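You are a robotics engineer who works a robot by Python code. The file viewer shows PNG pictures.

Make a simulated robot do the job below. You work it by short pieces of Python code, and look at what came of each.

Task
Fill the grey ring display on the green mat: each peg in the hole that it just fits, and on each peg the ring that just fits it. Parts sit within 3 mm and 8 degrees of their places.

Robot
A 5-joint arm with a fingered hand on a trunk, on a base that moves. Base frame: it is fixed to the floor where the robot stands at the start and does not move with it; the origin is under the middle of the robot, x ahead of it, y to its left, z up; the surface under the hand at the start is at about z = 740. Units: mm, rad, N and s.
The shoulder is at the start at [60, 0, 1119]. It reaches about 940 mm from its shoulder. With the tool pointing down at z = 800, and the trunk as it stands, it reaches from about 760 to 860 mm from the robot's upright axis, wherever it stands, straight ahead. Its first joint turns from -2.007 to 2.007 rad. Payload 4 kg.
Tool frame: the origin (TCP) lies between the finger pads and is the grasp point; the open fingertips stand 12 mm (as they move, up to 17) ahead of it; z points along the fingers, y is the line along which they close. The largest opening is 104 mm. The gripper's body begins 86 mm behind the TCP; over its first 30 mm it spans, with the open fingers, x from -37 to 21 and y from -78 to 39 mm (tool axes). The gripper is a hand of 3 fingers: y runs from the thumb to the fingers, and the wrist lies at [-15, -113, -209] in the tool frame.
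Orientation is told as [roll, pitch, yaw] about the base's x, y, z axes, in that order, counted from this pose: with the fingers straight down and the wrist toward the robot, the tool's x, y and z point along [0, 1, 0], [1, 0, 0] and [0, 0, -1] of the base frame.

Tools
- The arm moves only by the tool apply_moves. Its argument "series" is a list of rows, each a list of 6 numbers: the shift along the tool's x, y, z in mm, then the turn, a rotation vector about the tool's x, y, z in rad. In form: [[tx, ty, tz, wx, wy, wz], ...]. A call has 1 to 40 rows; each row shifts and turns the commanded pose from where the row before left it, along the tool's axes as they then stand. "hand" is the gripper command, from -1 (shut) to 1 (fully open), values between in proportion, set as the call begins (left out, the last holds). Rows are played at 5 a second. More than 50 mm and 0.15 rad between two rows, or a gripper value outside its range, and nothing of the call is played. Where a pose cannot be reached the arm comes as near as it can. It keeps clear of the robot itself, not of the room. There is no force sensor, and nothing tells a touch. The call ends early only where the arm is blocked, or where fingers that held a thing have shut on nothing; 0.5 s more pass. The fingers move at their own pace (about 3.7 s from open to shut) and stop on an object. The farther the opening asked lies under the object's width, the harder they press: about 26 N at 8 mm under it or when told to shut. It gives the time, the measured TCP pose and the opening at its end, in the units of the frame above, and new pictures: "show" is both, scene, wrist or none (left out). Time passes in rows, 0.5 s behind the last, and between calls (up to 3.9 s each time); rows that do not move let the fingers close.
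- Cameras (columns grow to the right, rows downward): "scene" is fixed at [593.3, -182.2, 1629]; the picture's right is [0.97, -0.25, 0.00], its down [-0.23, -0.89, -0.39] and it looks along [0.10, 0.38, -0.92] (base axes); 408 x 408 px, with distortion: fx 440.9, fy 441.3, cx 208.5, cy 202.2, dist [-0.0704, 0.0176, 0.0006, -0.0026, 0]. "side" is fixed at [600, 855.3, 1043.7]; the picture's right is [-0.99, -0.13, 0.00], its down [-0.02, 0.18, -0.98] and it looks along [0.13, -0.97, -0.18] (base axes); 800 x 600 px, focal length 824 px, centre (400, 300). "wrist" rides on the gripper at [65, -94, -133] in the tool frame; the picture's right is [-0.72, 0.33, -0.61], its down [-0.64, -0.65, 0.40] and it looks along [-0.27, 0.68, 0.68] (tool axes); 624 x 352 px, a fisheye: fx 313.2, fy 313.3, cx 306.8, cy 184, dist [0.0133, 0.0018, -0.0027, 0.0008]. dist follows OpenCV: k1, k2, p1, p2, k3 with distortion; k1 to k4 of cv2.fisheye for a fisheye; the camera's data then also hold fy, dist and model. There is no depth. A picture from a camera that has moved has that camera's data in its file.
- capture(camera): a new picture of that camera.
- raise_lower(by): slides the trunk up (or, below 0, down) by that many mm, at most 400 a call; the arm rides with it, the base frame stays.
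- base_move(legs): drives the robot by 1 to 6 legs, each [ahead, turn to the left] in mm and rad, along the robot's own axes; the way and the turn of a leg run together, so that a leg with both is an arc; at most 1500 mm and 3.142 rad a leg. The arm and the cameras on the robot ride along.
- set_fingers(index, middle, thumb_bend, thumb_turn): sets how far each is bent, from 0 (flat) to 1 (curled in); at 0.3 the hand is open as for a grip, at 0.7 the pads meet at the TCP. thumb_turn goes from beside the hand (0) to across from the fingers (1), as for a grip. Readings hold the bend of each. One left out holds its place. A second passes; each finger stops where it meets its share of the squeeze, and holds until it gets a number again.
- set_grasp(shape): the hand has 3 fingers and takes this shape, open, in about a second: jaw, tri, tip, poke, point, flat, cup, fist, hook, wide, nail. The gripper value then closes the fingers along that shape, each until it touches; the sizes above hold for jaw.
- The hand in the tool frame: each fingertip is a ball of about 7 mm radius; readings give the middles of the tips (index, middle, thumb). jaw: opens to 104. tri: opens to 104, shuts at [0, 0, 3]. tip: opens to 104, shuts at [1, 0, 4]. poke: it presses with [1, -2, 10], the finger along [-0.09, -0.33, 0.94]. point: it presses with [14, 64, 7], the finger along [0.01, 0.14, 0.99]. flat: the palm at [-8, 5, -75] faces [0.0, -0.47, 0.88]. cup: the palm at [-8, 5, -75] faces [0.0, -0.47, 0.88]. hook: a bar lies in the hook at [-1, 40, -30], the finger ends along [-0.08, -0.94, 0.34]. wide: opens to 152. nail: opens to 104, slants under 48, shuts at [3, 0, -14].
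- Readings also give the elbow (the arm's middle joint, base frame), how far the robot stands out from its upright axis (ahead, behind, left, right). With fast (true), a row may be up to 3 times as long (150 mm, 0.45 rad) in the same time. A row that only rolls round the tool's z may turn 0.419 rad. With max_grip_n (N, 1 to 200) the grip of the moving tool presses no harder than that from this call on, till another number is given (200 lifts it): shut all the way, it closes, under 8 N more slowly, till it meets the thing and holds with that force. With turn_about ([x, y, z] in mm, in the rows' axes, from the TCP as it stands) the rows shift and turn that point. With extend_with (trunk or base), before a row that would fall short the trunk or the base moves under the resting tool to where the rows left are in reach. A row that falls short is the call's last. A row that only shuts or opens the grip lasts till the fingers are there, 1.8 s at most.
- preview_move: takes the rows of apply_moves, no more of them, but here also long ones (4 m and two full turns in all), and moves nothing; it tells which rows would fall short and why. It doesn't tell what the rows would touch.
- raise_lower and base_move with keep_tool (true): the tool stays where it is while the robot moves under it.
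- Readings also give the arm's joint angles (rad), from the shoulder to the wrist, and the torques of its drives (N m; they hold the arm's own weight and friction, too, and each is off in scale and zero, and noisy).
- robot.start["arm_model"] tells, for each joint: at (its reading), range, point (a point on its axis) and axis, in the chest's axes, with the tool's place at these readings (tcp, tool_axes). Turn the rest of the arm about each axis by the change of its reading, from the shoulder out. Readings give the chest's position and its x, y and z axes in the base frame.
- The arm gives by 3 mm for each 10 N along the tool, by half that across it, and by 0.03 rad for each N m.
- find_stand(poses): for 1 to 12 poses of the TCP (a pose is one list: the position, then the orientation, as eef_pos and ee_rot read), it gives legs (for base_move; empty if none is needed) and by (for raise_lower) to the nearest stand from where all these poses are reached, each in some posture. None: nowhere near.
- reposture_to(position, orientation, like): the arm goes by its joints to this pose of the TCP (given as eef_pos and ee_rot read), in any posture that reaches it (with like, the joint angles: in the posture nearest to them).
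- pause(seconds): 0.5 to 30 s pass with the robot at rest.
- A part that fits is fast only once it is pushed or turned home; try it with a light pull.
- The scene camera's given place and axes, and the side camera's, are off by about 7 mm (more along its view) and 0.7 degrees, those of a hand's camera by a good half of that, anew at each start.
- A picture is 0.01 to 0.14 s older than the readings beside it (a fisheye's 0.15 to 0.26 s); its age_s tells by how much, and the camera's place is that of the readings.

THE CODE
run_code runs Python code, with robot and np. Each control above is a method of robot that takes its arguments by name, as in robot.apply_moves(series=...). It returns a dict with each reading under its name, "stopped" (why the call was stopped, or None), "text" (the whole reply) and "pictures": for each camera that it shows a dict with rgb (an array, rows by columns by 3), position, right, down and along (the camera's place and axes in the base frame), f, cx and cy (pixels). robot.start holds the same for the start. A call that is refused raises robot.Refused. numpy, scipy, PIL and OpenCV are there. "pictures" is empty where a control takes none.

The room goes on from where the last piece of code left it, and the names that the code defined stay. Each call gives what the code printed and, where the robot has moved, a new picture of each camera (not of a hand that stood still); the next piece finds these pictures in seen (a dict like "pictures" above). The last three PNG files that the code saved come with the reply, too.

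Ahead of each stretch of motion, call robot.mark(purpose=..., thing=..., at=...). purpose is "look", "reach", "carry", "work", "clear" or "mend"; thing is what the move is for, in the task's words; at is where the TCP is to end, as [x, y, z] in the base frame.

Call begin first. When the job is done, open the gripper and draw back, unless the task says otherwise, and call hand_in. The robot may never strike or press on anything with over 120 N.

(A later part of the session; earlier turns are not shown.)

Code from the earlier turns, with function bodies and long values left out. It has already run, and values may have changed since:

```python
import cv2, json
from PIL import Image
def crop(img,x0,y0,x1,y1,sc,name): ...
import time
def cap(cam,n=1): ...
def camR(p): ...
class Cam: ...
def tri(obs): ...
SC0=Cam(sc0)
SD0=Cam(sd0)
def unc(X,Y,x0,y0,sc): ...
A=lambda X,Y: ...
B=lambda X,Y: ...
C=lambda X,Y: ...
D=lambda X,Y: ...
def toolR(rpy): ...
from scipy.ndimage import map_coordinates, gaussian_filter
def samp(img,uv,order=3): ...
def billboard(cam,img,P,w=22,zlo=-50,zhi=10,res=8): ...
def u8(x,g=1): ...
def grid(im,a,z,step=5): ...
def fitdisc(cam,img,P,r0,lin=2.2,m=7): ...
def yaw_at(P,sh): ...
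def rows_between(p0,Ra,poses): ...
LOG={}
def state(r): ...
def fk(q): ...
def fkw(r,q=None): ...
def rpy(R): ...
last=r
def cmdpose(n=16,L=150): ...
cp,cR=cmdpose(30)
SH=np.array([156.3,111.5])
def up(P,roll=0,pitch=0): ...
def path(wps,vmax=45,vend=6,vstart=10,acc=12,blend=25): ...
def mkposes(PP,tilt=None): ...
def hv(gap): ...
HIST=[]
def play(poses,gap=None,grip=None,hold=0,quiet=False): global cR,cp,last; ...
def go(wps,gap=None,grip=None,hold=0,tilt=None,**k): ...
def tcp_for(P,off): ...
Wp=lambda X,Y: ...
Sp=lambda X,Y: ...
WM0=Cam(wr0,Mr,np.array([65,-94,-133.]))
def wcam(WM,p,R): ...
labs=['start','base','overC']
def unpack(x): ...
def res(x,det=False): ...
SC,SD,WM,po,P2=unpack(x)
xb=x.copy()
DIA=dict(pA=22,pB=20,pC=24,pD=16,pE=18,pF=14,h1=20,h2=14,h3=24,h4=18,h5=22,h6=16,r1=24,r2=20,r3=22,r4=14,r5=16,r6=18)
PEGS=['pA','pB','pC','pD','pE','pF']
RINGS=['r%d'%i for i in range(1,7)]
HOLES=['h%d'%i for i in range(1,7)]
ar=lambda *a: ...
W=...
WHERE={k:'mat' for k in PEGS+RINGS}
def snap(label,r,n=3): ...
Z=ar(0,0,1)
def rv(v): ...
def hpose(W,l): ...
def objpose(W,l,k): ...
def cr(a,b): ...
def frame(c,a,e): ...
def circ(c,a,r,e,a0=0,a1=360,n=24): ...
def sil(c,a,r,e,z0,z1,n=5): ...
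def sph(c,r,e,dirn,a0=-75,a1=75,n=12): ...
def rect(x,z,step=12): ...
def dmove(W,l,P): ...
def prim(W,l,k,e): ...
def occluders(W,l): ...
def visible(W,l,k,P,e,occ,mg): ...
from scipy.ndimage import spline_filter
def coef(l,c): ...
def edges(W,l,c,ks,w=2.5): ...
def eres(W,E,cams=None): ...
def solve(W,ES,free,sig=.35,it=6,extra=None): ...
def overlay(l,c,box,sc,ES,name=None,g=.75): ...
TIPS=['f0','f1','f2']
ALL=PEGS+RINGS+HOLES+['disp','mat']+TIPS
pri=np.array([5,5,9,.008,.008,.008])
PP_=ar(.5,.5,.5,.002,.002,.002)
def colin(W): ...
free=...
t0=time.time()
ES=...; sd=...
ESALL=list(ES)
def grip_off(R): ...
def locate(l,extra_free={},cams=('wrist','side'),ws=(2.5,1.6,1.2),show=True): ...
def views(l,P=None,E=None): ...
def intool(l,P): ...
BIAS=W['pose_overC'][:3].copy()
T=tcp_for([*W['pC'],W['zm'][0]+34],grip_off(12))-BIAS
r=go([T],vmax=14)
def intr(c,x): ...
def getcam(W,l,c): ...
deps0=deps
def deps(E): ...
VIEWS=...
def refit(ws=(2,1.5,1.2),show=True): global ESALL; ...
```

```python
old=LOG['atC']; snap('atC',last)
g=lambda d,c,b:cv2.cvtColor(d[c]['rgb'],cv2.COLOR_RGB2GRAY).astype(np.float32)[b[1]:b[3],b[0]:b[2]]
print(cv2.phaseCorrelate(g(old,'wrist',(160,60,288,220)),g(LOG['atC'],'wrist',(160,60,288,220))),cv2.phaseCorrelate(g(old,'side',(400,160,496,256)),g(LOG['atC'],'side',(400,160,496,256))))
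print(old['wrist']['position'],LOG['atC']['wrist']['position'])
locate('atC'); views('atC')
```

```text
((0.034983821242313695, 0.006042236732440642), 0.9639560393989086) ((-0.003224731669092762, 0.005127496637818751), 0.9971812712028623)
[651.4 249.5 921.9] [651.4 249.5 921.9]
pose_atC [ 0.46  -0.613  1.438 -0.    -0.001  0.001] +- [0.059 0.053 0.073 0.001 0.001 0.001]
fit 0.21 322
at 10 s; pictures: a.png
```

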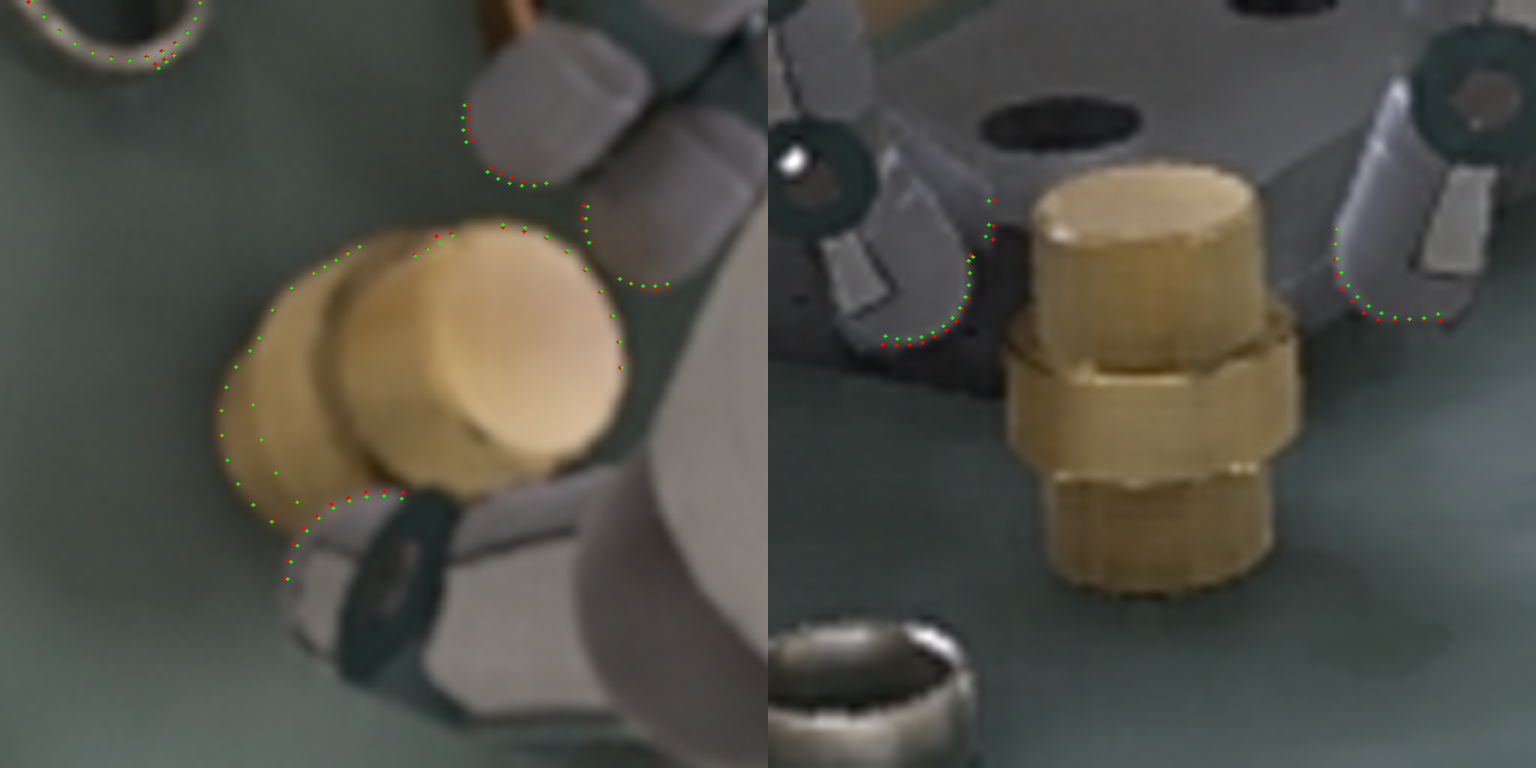

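```python
old=LOG['atC']; last=robot.pause(seconds=.5); print(last['text']); snap('atC',last)
print(cv2.phaseCorrelate(g(old,'wrist',(160,60,288,220)),g(LOG['atC'],'wrist',(160,60,288,220))),cv2.phaseCorrelate(g(old,'side',(400,160,496,256)),g(LOG['atC'],'side',(400,160,496,256))))
print(old['wrist']['position'],LOG['atC']['wrist']['position'])
locate('atC'); views('atC')
```

```text
t: 10.2
eef_pos: [753.1, 196.3, 789.6]
ee_rot: [0.002, 0.002, 0.114]
finger_gap: 36.5
shape: jaw
bend: [0.55, 0.55, 0.56, 1.0]
fingertips: [[6.7, 25.8, 3.9], [-10.8, 26.0, 3.8], [0.0, -27.2, 3.2]]
joint angles: [-0.11, 0.915, 0.0, 1.745, 0.0, -0.162, 0.002]
joint torques: [0.72, -20.14, 0.08, -6.19, -0.14, -0.7, 0.14]
elbow: [445.1, 147.5, 1295.8]
trunk travel left (down, up): [-632.0, 358.0]
robot x, y, heading: [95.2, 110.0, 0.002]
stands out: [720.0, 286.0, 326.0, 326.0]
chest position: [97.0, 111.0, 1119.3]
chest axes: [[1.0, 0.0052, 0.0], [-0.0052, 1.0, -0.0001], [0.0, 0.0001, 1.0]]
((1.2991184999388352, -1.19422774281891), 1.0097781747579575) ((0.4271618190555131, 0.2578458304402176), 0.9728009973963102)
[651.4 249.5 921.9] [651.3 249.5 922.1]
pose_atC [ 0.455 -0.784 -0.527  0.002 -0.     0.001] +- [0.058 0.052 0.075 0.001 0.001 0.001]
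fit 0.21 308
at 10 s; pictures: scene, wrist, side, a.png
```

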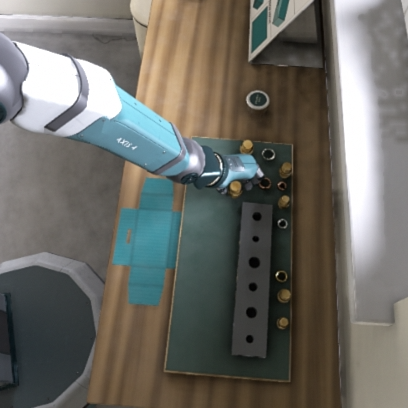

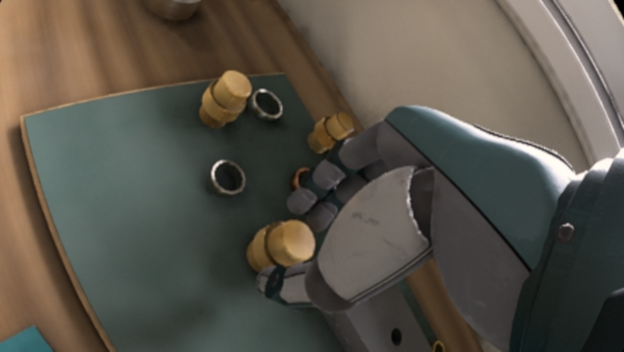

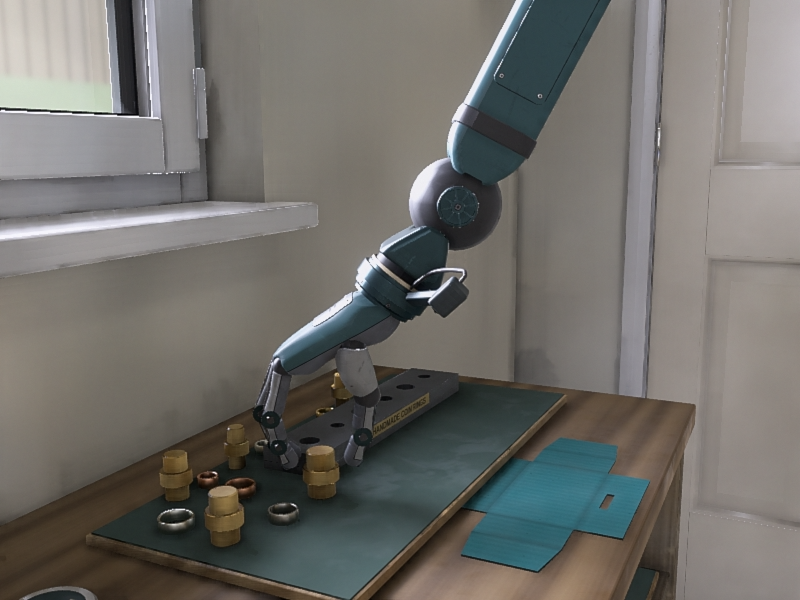

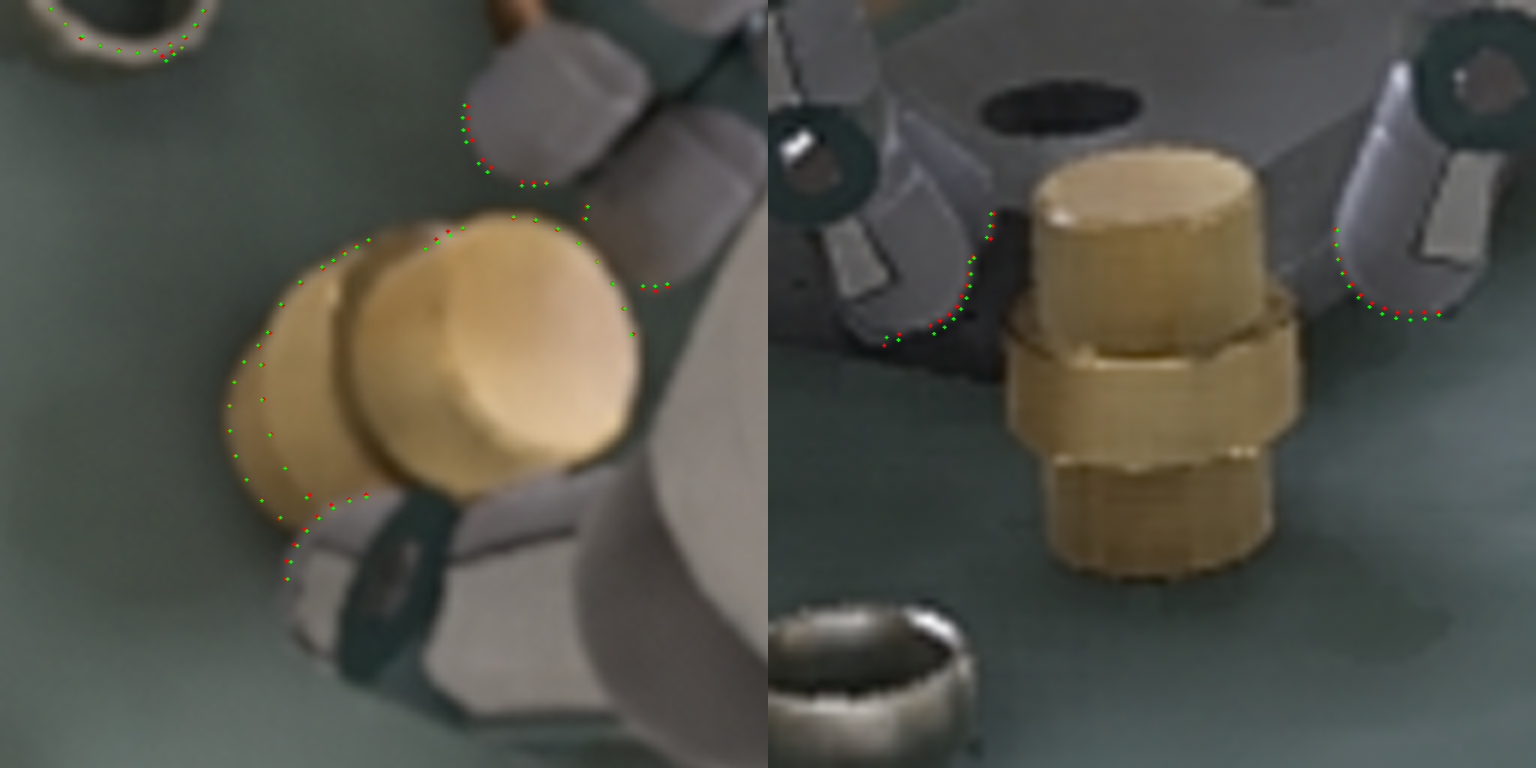

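```python
LOG['overCw']=dict(LOG['overC']); W['pose_overCw']=W['pose_overC']+ar(0,0,1.5,0,0,0); free['pose_overCw']=(ar(0,0,2,0,0,0),ar(1,1,2,.003,.003,.003))
VIEWS[3]=('overCw','wrist',ALL)
for k in('ISC','ISD','IWM'): free[k]=(0,ar(.003,.7,.7,.002))
refit()
print(intool('atC',[*W['pC'],W['zm'][0]+34]),grip_off(12)); views('atC',E=ESALL)
```

```text
0.18418465336360113 2372
SC [-5.762 -1.943 -2.753  0.01   0.01  -0.007] [1.518 1.84  2.429 0.002 0.002 0.001]
SD [2.106 1.62  6.716 0.005 0.004 0.014] [0.67  0.351 1.119 0.001 0.001 0.001]
WM [ 1.534  2.282 -0.066 -0.001  0.007 -0.003] [0.273 0.298 0.526 0.002 0.002 0.001]
zm [752.762] [0.32]
zd [774.467] [0.306]
hr [8.337] [0.084]
peg [14.011 26.005 39.803  3.455] [0.071 0.5   0.075 0.031]
ring [0.445 1.863] [0.088 0.047]
hole [-0.114] [0.033]
tipr [6.63  6.891 8.222] [0.072 0.078 0.067]
disp [738.928   6.222   1.221 155.2    32.373] [0.421 0.502 0.002 0.366 0.173]
mat [723.564  79.061   1.233 257.543 118.448] [0.483 0.588 0.002 0.527 0.375]
pA [808.763 287.031] [0.276 0.336]
pB [876.998 213.451] [0.321 0.376]
pC [755.056 194.826] [0.266 0.321]
pD [848.037 140.473] [0.33  0.393]
pE [785.653 -49.239] [0.438 0.445]
pF [766.33  -98.375] [0.478 0.469]
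r1 [855.613 267.88 ] [0.32  0.369]
r2 [774.936 246.369] [0.28  0.327]
r3 [826.086 199.586] [0.322 0.362]
r4 [860.5   184.209] [0.345 0.442]
r5 [833.293  98.985] [0.389 0.462]
r6 [795.935  -8.571] [0.424 0.473]
h1 [782.213 123.667] [0.316 0.376]
h2 [765.116  76.731] [0.332 0.374]
h3 [748.036  29.821] [0.365 0.388]
h4 [730.947 -17.105] [0.4   0.405]
h5 [713.816 -64.052] [0.439 0.424]
h6 [ 696.684 -110.998] [0.486 0.443]
pose_start [-0.376  0.529 -1.054 -0.002 -0.002 -0.001] [0.292 0.4   0.286 0.001 0.001 0.001]
pose_base [-0.541  0.292 -0.227 -0.001 -0.    -0.001] [0.327 0.448 0.287 0.002 0.001 0.002]
pose_overC [ 0.31  -0.154  0.495 -0.     0.001 -0.   ] [0.278 0.469 0.303 0.002 0.002 0.002]
ISC [ 0.    -0.269  0.333  0.   ] [0.003 0.66  0.637 0.002]
ISD [ 0.    -0.114  0.409  0.   ] [0.002 0.668 0.685 0.002]
IWM [-0.001 -0.315 -0.371  0.001] [0.002 0.593 0.604 0.002]
pose_atC [ 0.48  -0.654  0.828  0.001 -0.002  0.001] [0.262 0.321 0.298 0.001 0.001 0.001]
pose_overCw [ 0.878 -0.124  1.416  0.001  0.001  0.   ] [0.281 0.336 0.327 0.002 0.002 0.001]
[-1.356  1.161  3.776] [-2.05   0.921  3.7  ]
at 10 s; pictures: a.png
```

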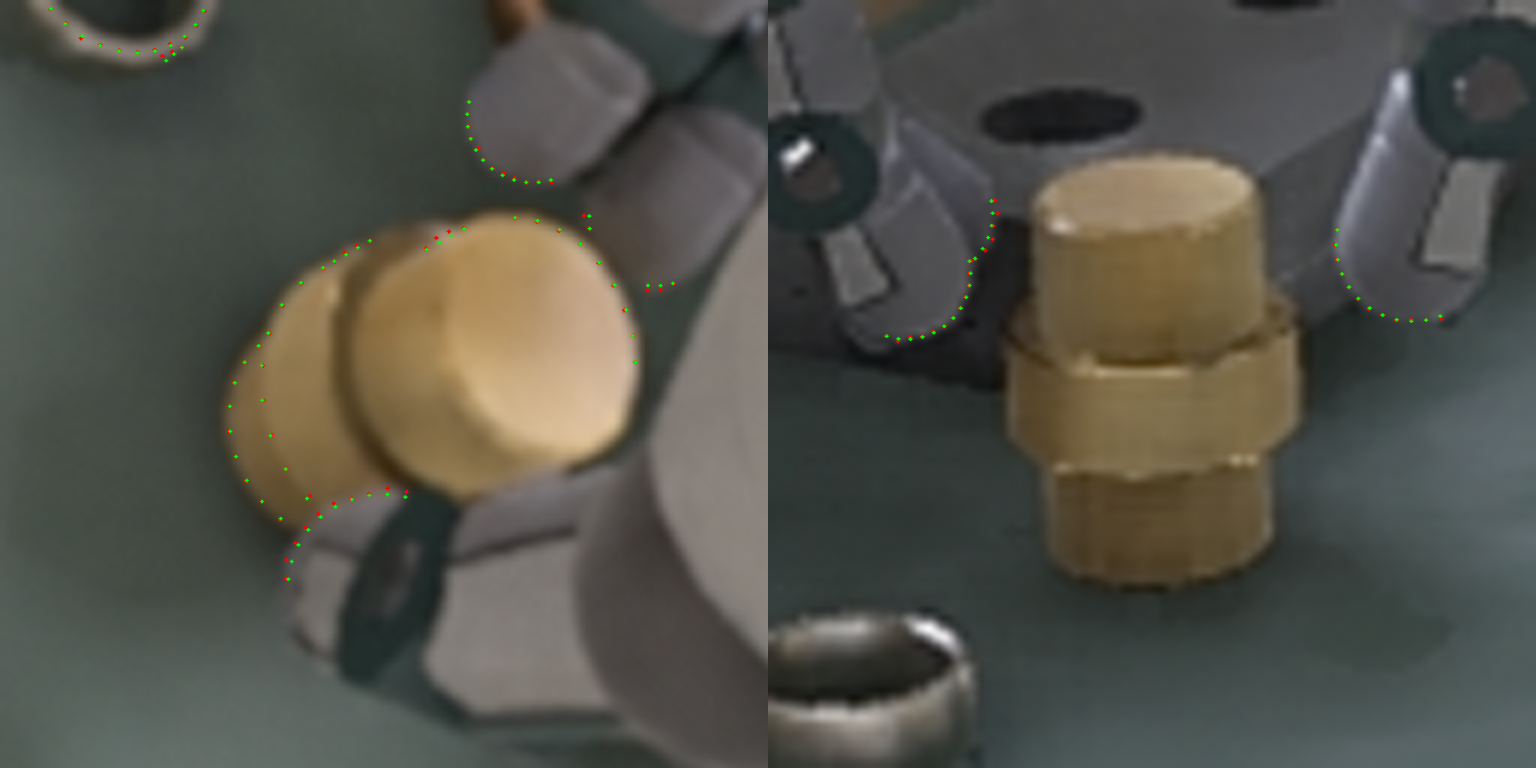

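```python
def inhand(l,k,x0=None,sg=ar(1.5,1.5,1.5,.06,.06),**kw):
    nm='hand_'+l; W[nm]=np.array(x0,float); LOG[l]['where'][k]=nm; WHERE[k]=nm
    return locate(l,{nm:(np.array(x0,float),sg)},**kw)
x0=np.r_[intool('atC',[*W['pC'],W['zm'][0]]),0,0]
r=play([],gap=0,grip=10,hold=1); snap('gC',r); inhand('gC','pC',x0); print(x0); views('gC')
```

```text
t 11.9 n 1 cmd [753.3 196.7 789.7] err [-2.  -0.1  0.3] [ 0.002  0.002 -0.003] gap 16.8 [0.64, 0.64, 0.62, 1.0] [[6.0, 15.1, 4.6], [-11.6, 13.6, 3.2], [-0.1, -17.4, 3.0]] tq [1.43, -18.98, 0.66, -5.97, -0.14, -0.34, 0.0]
pose_gC [ 0.549 -0.791  0.891  0.001  0.002  0.001] +- [0.075 0.084 0.08  0.001 0.001 0.001]
hand_gC [-0.52  -1.055 36.732 -0.022  0.02 ] +- [0.114 0.114 0.125 0.005 0.005]
fit 0.2 342
[-1.391  1.081 37.776  0.     0.   ]
at 12 s; pictures: scene, wrist, side, a.png
```

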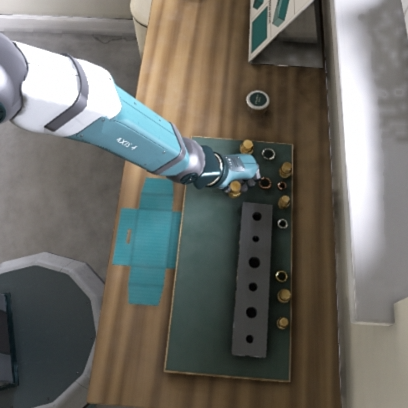

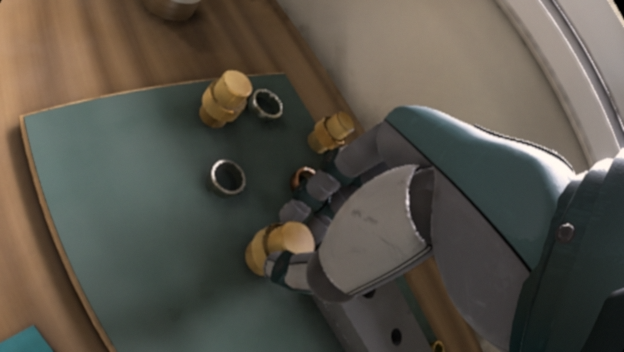

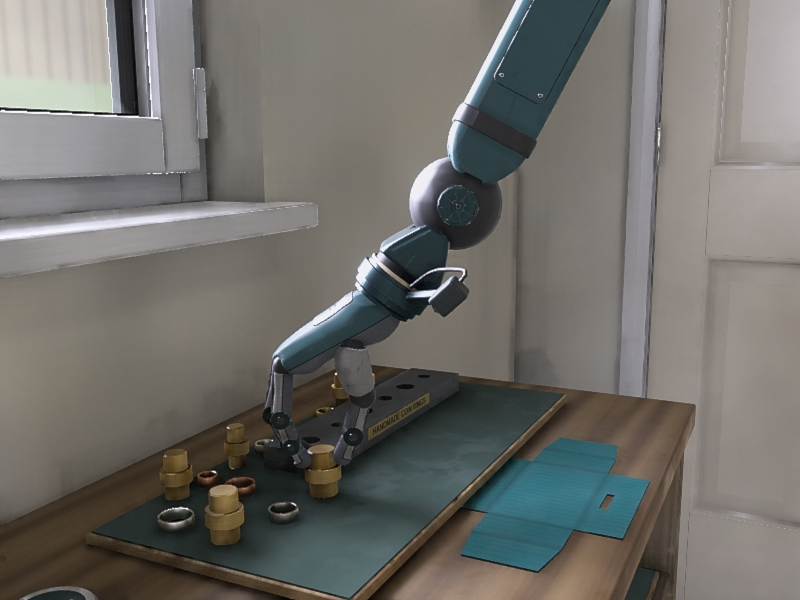

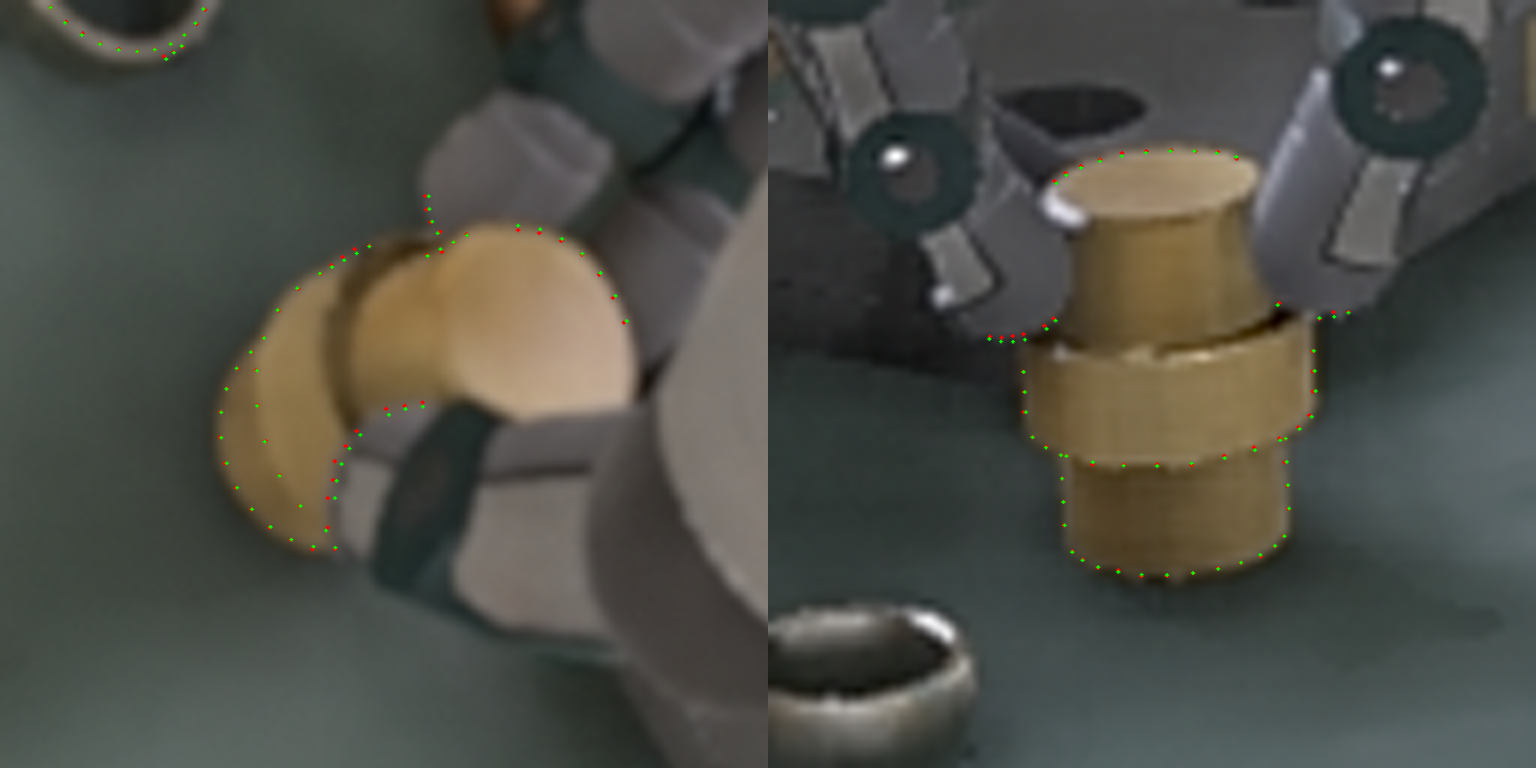

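```python
p2,R2=cmdpose(); print('cmd check',p2-cp,rpy(R2)-rpy(cR))
def upT(P,tilt): return toolR([tilt[0],tilt[1],yaw_at(P,SH)-1.327*tilt[0]])
def tcp_for(P,off,tilt=(0,0)):
    T=np.array(P,float)
    for i in range(3): T=np.array(P)-upT(T,tilt)@np.array(off)
    return T
def aim(l,P,gain=1):
    x=W['hand_'+l]; tilt=[gain*x[3],-gain*x[4]]
    return tcp_for(P,x[:3],tilt)-W['pose_'+l][:3],tilt
T,tilt=aim('gC',[*W['h3'],W['zd'][0]+4])
robot.mark(purpose='carry',thing='24 mm peg',at=[float(v) for v in (T-[0,0,18]).round()])
r=go([[cp[0],cp[1],T[2]+22],T+[0,0,22],T],tilt=tilt,hold=2,vstart=6,vmax=35,acc=8,vend=4,blend=15)
snap('hC',r); inhand('hC','pC',W['hand_gC']); views('hC'); print(objpose(W,'hC','pC'),W['h3'],W['zd'])
overlay('hC','wrist',(0,0,500,352),3,LOG['hC']['E'],'b.png');
```

```text
cmd check [-0.042  0.42  -0.104] [0.001 0.    0.002]
!!! t: 13.5
eef_pos: [749.7, 102.0, 835.2]
ee_rot: [-0.011, -0.006, -0.027]
finger_gap: 0.2
shape: jaw
bend: [0.69, 0.71, 0.7, 1.0]
fingertips: [[5.8, 6.4, 4.9], [-11.1, 3.5, 4.4], [0.4, -7.7, 3.0]]
joint angles: [0.047, 0.791, 0.0, 1.822, 0.0, -0.122, -0.017]
joint torques: [1.0, -18.82, 0.2, -6.1, -0.11, -0.67, 0.08]
elbow: [424.0, 101.7, 1334.1]
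joints allow a turn about the tool's z of: [0.0, 0.0]
trunk travel left (down, up): [-632.0, 358.0]
robot x, y, heading: [95.2, 110.0, 0.002]
stands out: [698.0, 286.0, 326.0, 326.0]
chest position: [97.1, 110.8, 1119.3]
chest axes: [[1.0, 0.0053, -0.0001], [-0.0053, 1.0, 0.0001], [0.0001, -0.0001, 1.0]]
stopped in row 6: the held thing left the tool; the commanded pose is now the measured one
pose_hC [ 0.798  0.404  0.556 -0.    -0.001 -0.006] +- [0.224 0.174 0.297 0.002 0.003 0.001]
hand_hC [-1.178 -0.922 38.045 -0.024 -0.025] +- [0.749 0.693 0.46  0.038 0.031]
fit 0.49 81
(array([748.395,  30.311, 776.836]), array([-0.046,  0.004,  0.999])) [748.036  29.821] [774.467]
at 14 s; pictures: scene, wrist, side, a.png, b.png
```

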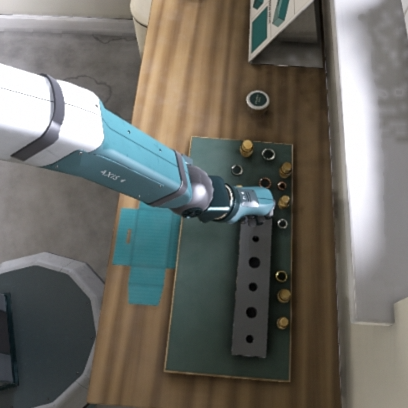

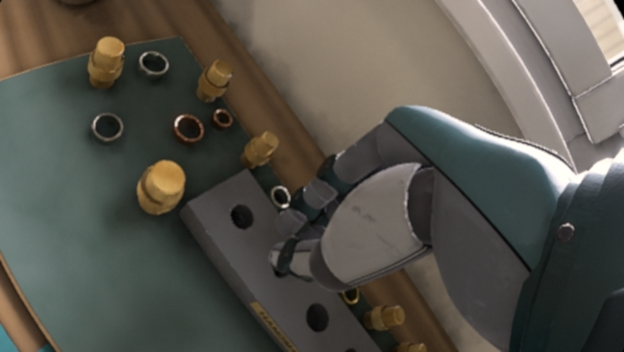

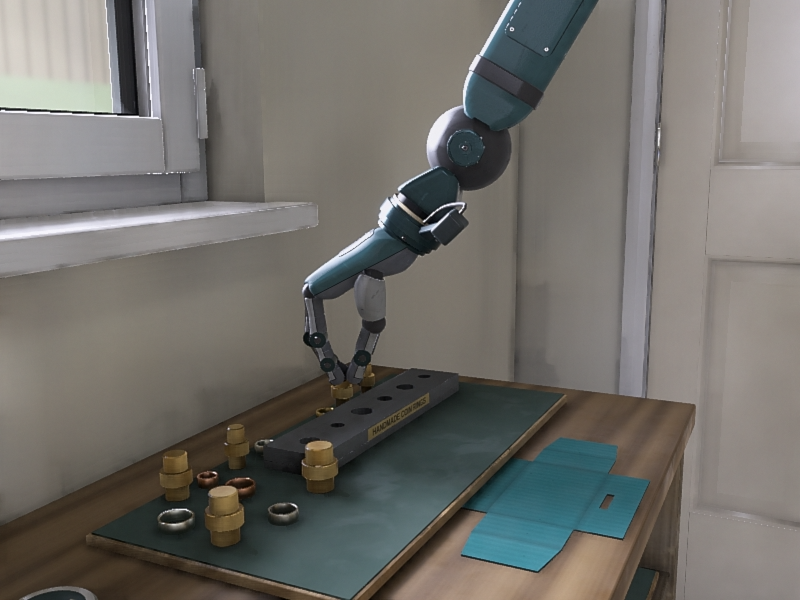

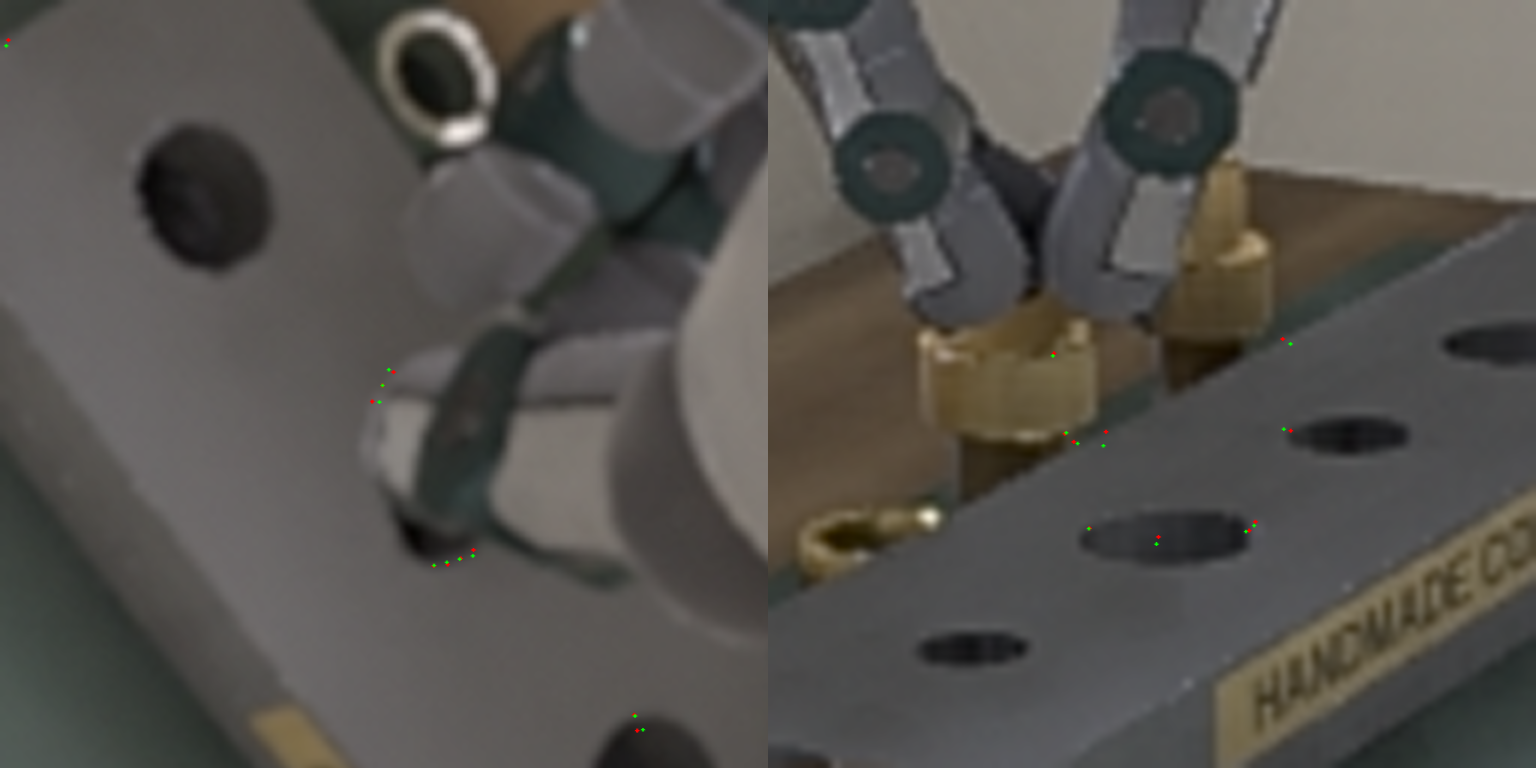

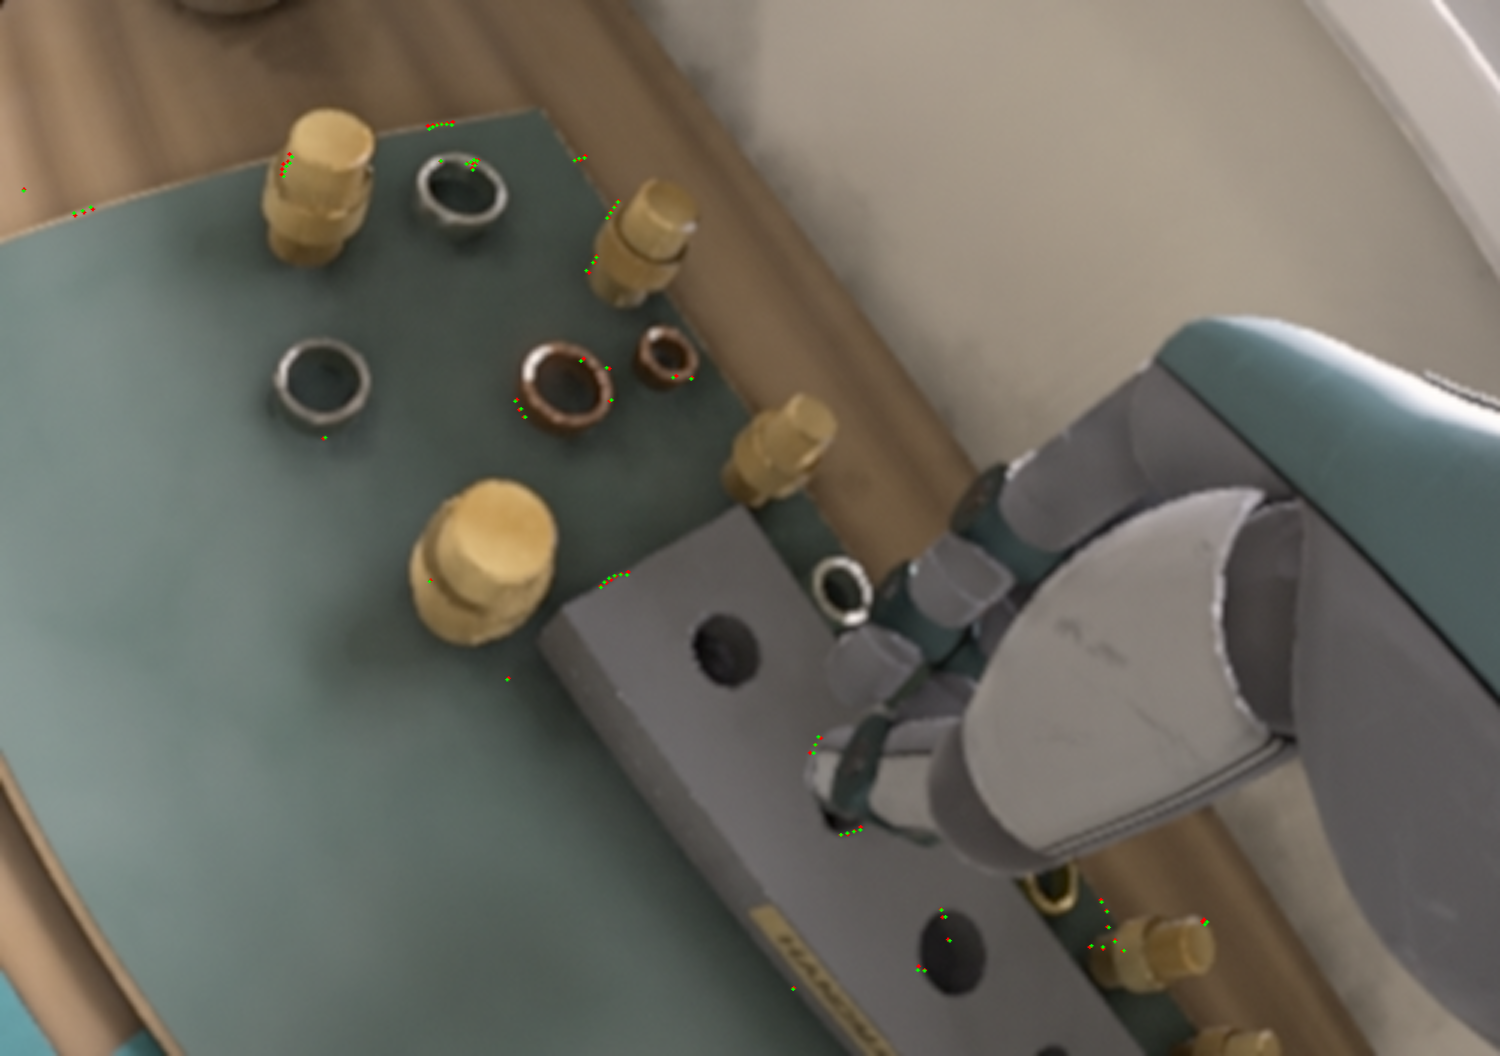

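```python
cp,cR=cmdpose(40); print(cp,rpy(cR))
WHERE['pC']='mat'; pC_old=W['pC'].copy()
# keep the old place for the old pictures
W['w_pC0']=np.r_[pC_old,W['zm'],0,0]
for l in ['start','base','overC','overCw','atC']: LOG[l]['where']=dict(LOG[l]['where'],pC='w_pC0')
snap('drop',last)
print(getcam(W,'drop','wrist').onz(ar(168,177),W['zm'][0]+40),getcam(W,'drop','side').onz(ar(319,445),W['zm'][0]+40))
W['pC']=getcam(W,'drop','side').onz(ar(319,445),W['zm'][0]+40)[:2]
for w in (3,2,1.3):
    E=edges(W,'drop','side',['pC'],w); print(solve(W,E,{'pC':(None,5)}),W['pC'])
for w in (8,5,3,2,1.3):
    E=edges(W,'drop','wrist',ALL[:-3],w)+edges(W,'drop','side',['pC'],1.3); print(solve(W,E,{'pC':(None,5),'pose_drop':(0,ar(5,5,5,.01,.01,.01))},sig=max(.35,w/4))[1:],W['pC'],W['pose_drop'])
print(W['pC']-pC_old)
overlay('drop','wrist',(0,0,500,352),3,E,'b.png'); views('drop',np.r_[W['pC'],775],E)
for h in HIST: print(h['t'],h['joint torques'])
```

```text
[750.081 101.858 835.692] [-0.012 -0.006 -0.026]
[757.118 178.094 792.762] [758.206 184.362 792.762]
({'pC': array([0.069, 0.161])}, np.float64(0.18104376938357608), 62) [758.903 182.984]
({'pC': array([0.07, 0.16])}, np.float64(0.19886977950072005), 62) [758.891 182.986]
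({'pC': array([0.07, 0.16])}, np.float64(0.18967900792220338), 60) [758.892 182.96 ]
(np.float64(0.6699915786885934), 694) [758.624 183.481] [0.666 4.338 1.044 0.004 0.002 0.005]
(np.float64(0.2179475407902589), 672) [758.689 183.315] [ 0.4    4.414  0.967  0.005 -0.003  0.005]
(np.float64(0.20178539595614942), 672) [758.701 183.38 ] [ 0.391  4.394  0.963  0.005 -0.002  0.005]
(np.float64(0.19444160566994587), 668) [758.726 183.381] [ 0.368  4.386  0.97   0.005 -0.002  0.005]
(np.float64(0.1963609446116769), 655) [758.718 183.399] [ 0.357  4.408  0.979  0.005 -0.002  0.005]
[  3.662 -11.427]
8.7 [1.09, -19.31, 0.01, -7.07, -0.09, -0.64, 0.09]
9.7 [1.04, -19.75, 0.12, -6.36, -0.08, -0.74, 0.15]
11.9 [1.43, -18.98, 0.66, -5.97, -0.14, -0.34, 0.0]
13.5 [1.0, -18.82, 0.2, -6.1, -0.11, -0.67, 0.08]
at 14 s; pictures: scene, wrist, side, b.png, a.png
```

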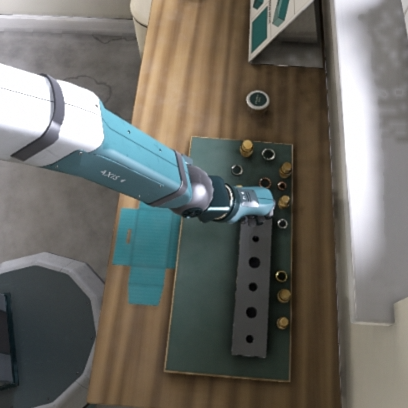

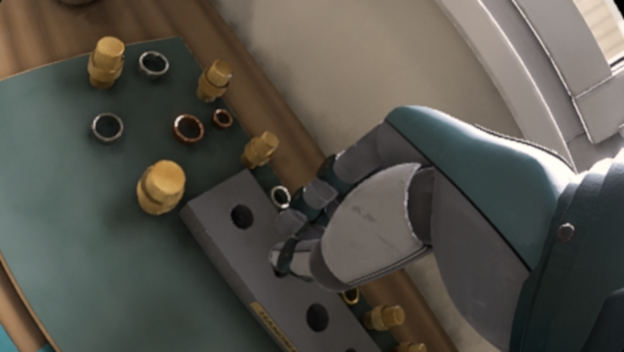

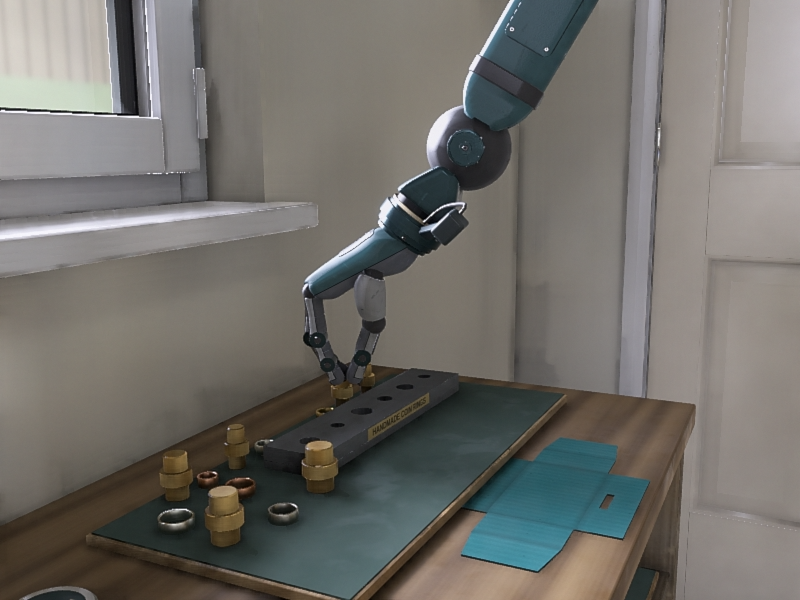

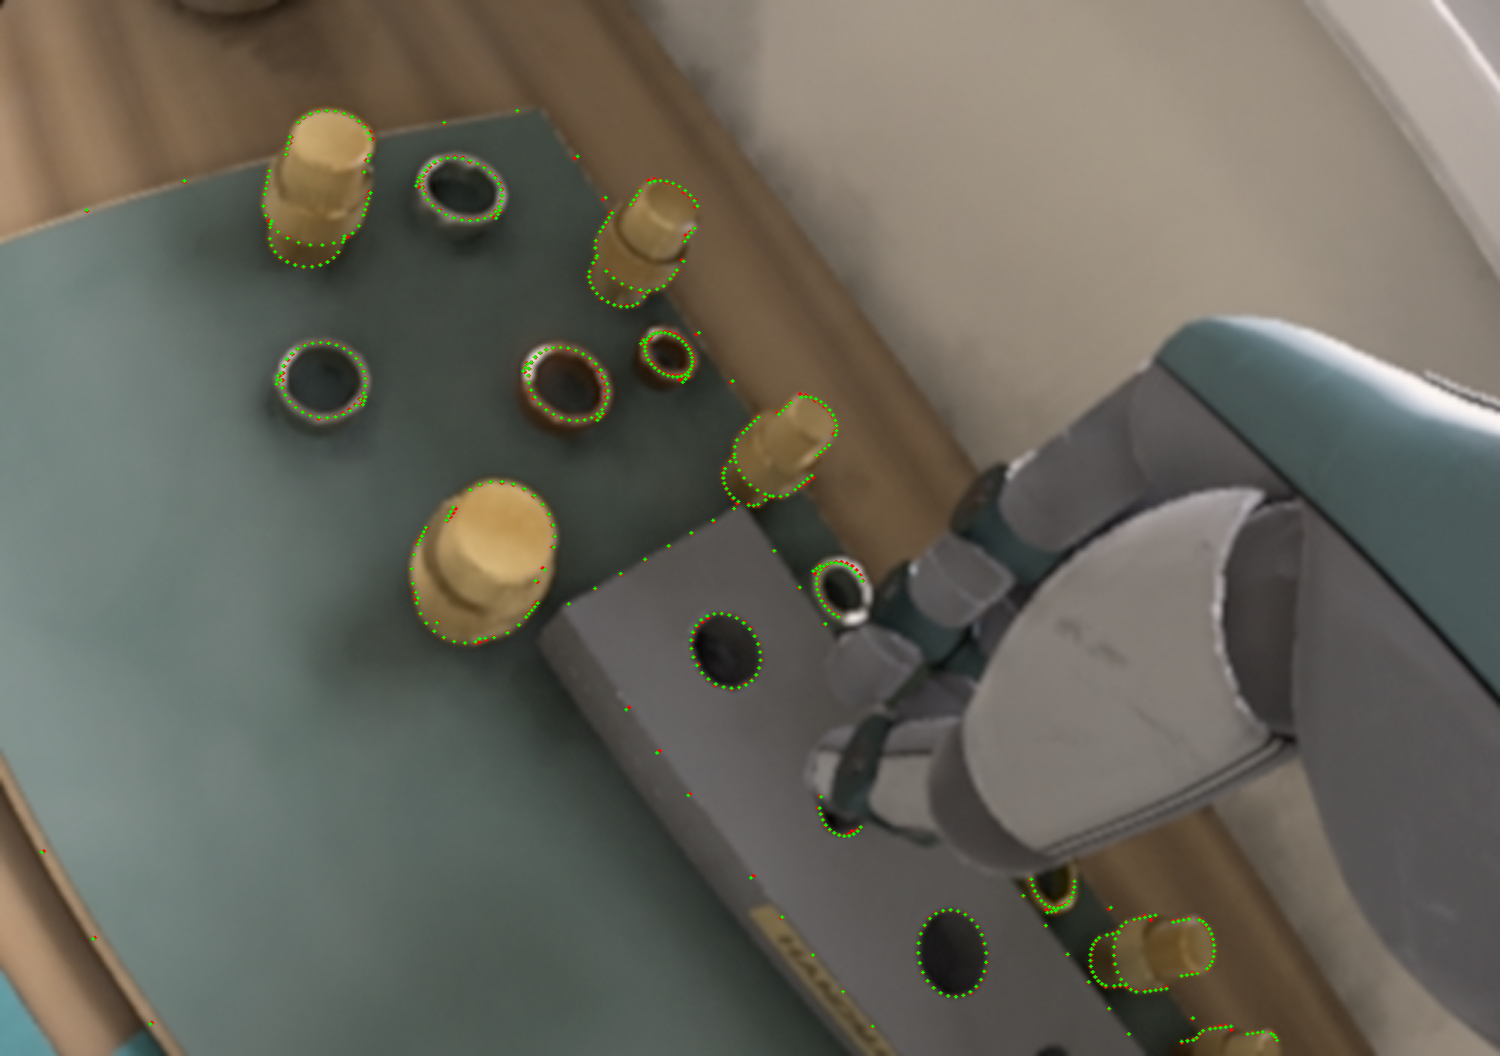

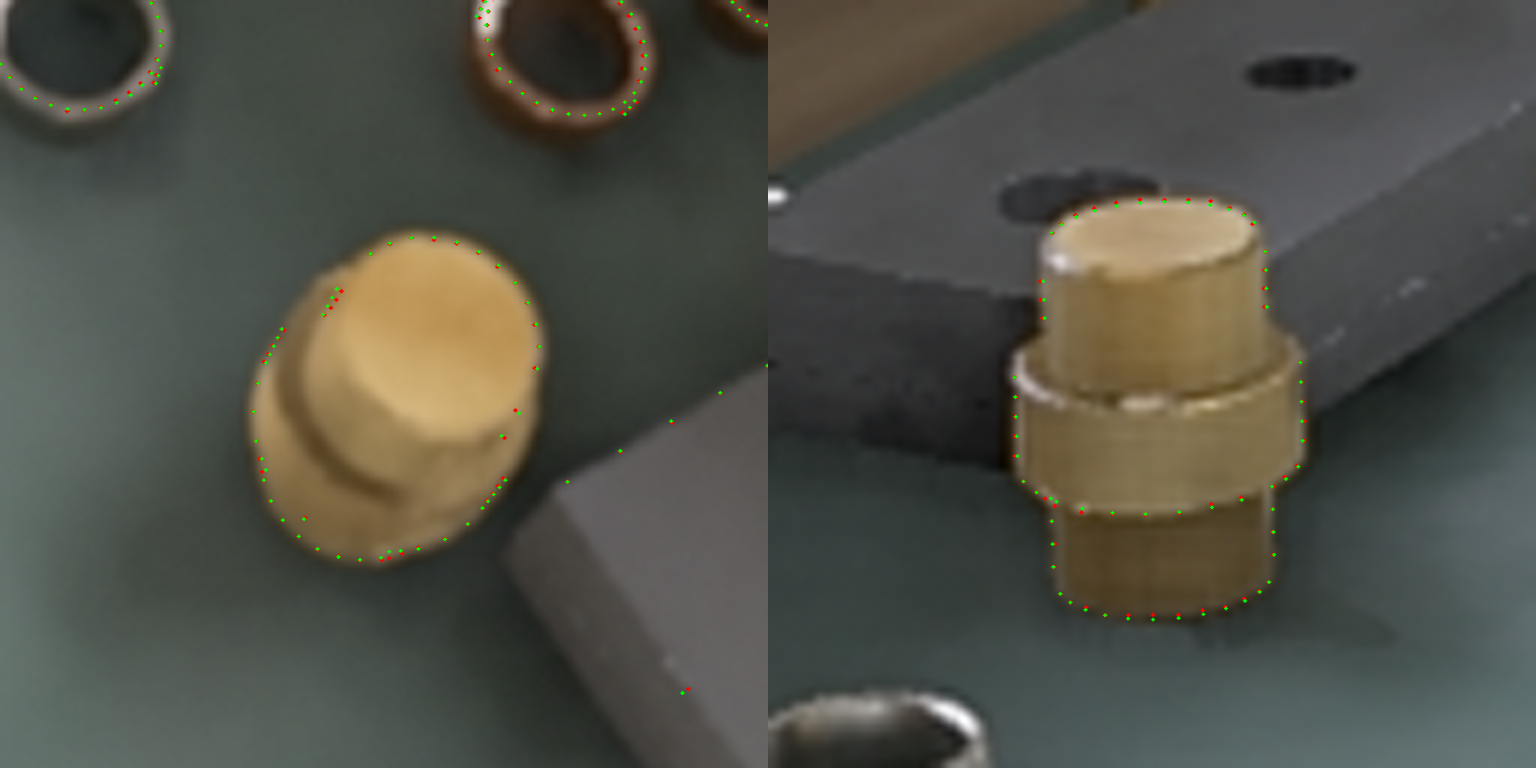

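```python
play0=play
def play(poses,gap=None,grip=None,hold=0,quiet=False):
    global cp,cR
    r=play0(poses,gap,grip,hold,quiet)
    if r['stopped'] or 'short' in r['text']: cp,cR=cmdpose(40)
    return r
VIEWS+=[('drop','wrist',ALL[:-3]),('drop','side',['pC'])]; free['pose_drop']=(0,ar(5,5,5,.01,.01,.01)); free['w_pC0']=(None,ar(3,3,3,1e-5,1e-5))
refit(show=False); print(W['zm'],W['zd'],W['pose_atC'],W['WM'],W['hole'])
BIAS=W['pose_atC'][:3].copy()
off=grip_off(15.5)+ar(0.3,-1,0)
T=tcp_for([*W['pC'],W['zm'][0]+18],off)-BIAS
robot.mark(purpose='mend',thing='24 mm peg',at=[float(v) for v in T.round()])
r=go([[T[0],T[1],822],[T[0],T[1],812]],gap=44,vmax=20,acc=6,blend=8)
print(r['finger_gap'])
if r['finger_gap']>40:
    r=go([T],vmax=14,hold=2); snap('atC2',r); locate('atC2'); print(intool('atC2',[*W['pC'],W['zm'][0]+18]),off); views('atC2')
```

```text
0.18670163669253895 3025
[752.771] [774.426] [ 0.53  -0.675  0.867  0.001 -0.002  0.   ] [ 1.496  2.233  0.022 -0.     0.008 -0.004] [-0.099]
t 15.2 n 6 cmd [758.4 185.7 812. ] err [ 0.1  1.  -1. ] [ 0.001 -0.001 -0.004] gap 43.2 [0.53, 0.53, 0.53, 1.0] [[5.7, 29.1, 3.7], [-10.2, 28.7, 4.0], [0.3, -29.7, 2.5]] tq [0.71, -20.02, 0.01, -6.32, -0.05, -0.75, 0.07]
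43.2
t 16.2 n 5 cmd [758.4 185.7 773.6] err [ 0.   0.4 -0.7] [ 0.005 -0.001 -0.004] gap 43.2 [0.53, 0.53, 0.53, 1.0] [[5.7, 29.1, 3.7], [-10.2, 28.7, 4.0], [0.3, -29.7, 2.5]] tq [0.78, -20.41, 0.21, -6.47, -0.08, -0.76, 0.12]
pose_atC2 [ 1.222  0.206  0.718  0.004 -0.002 -0.002] +- [0.054 0.042 0.064 0.001 0.001 0.   ]
fit 0.13 335
[-2.575 -1.037  3.538] [-1.75  -0.255  3.7  ]
at 16 s; pictures: scene, wrist, side, a.png
```

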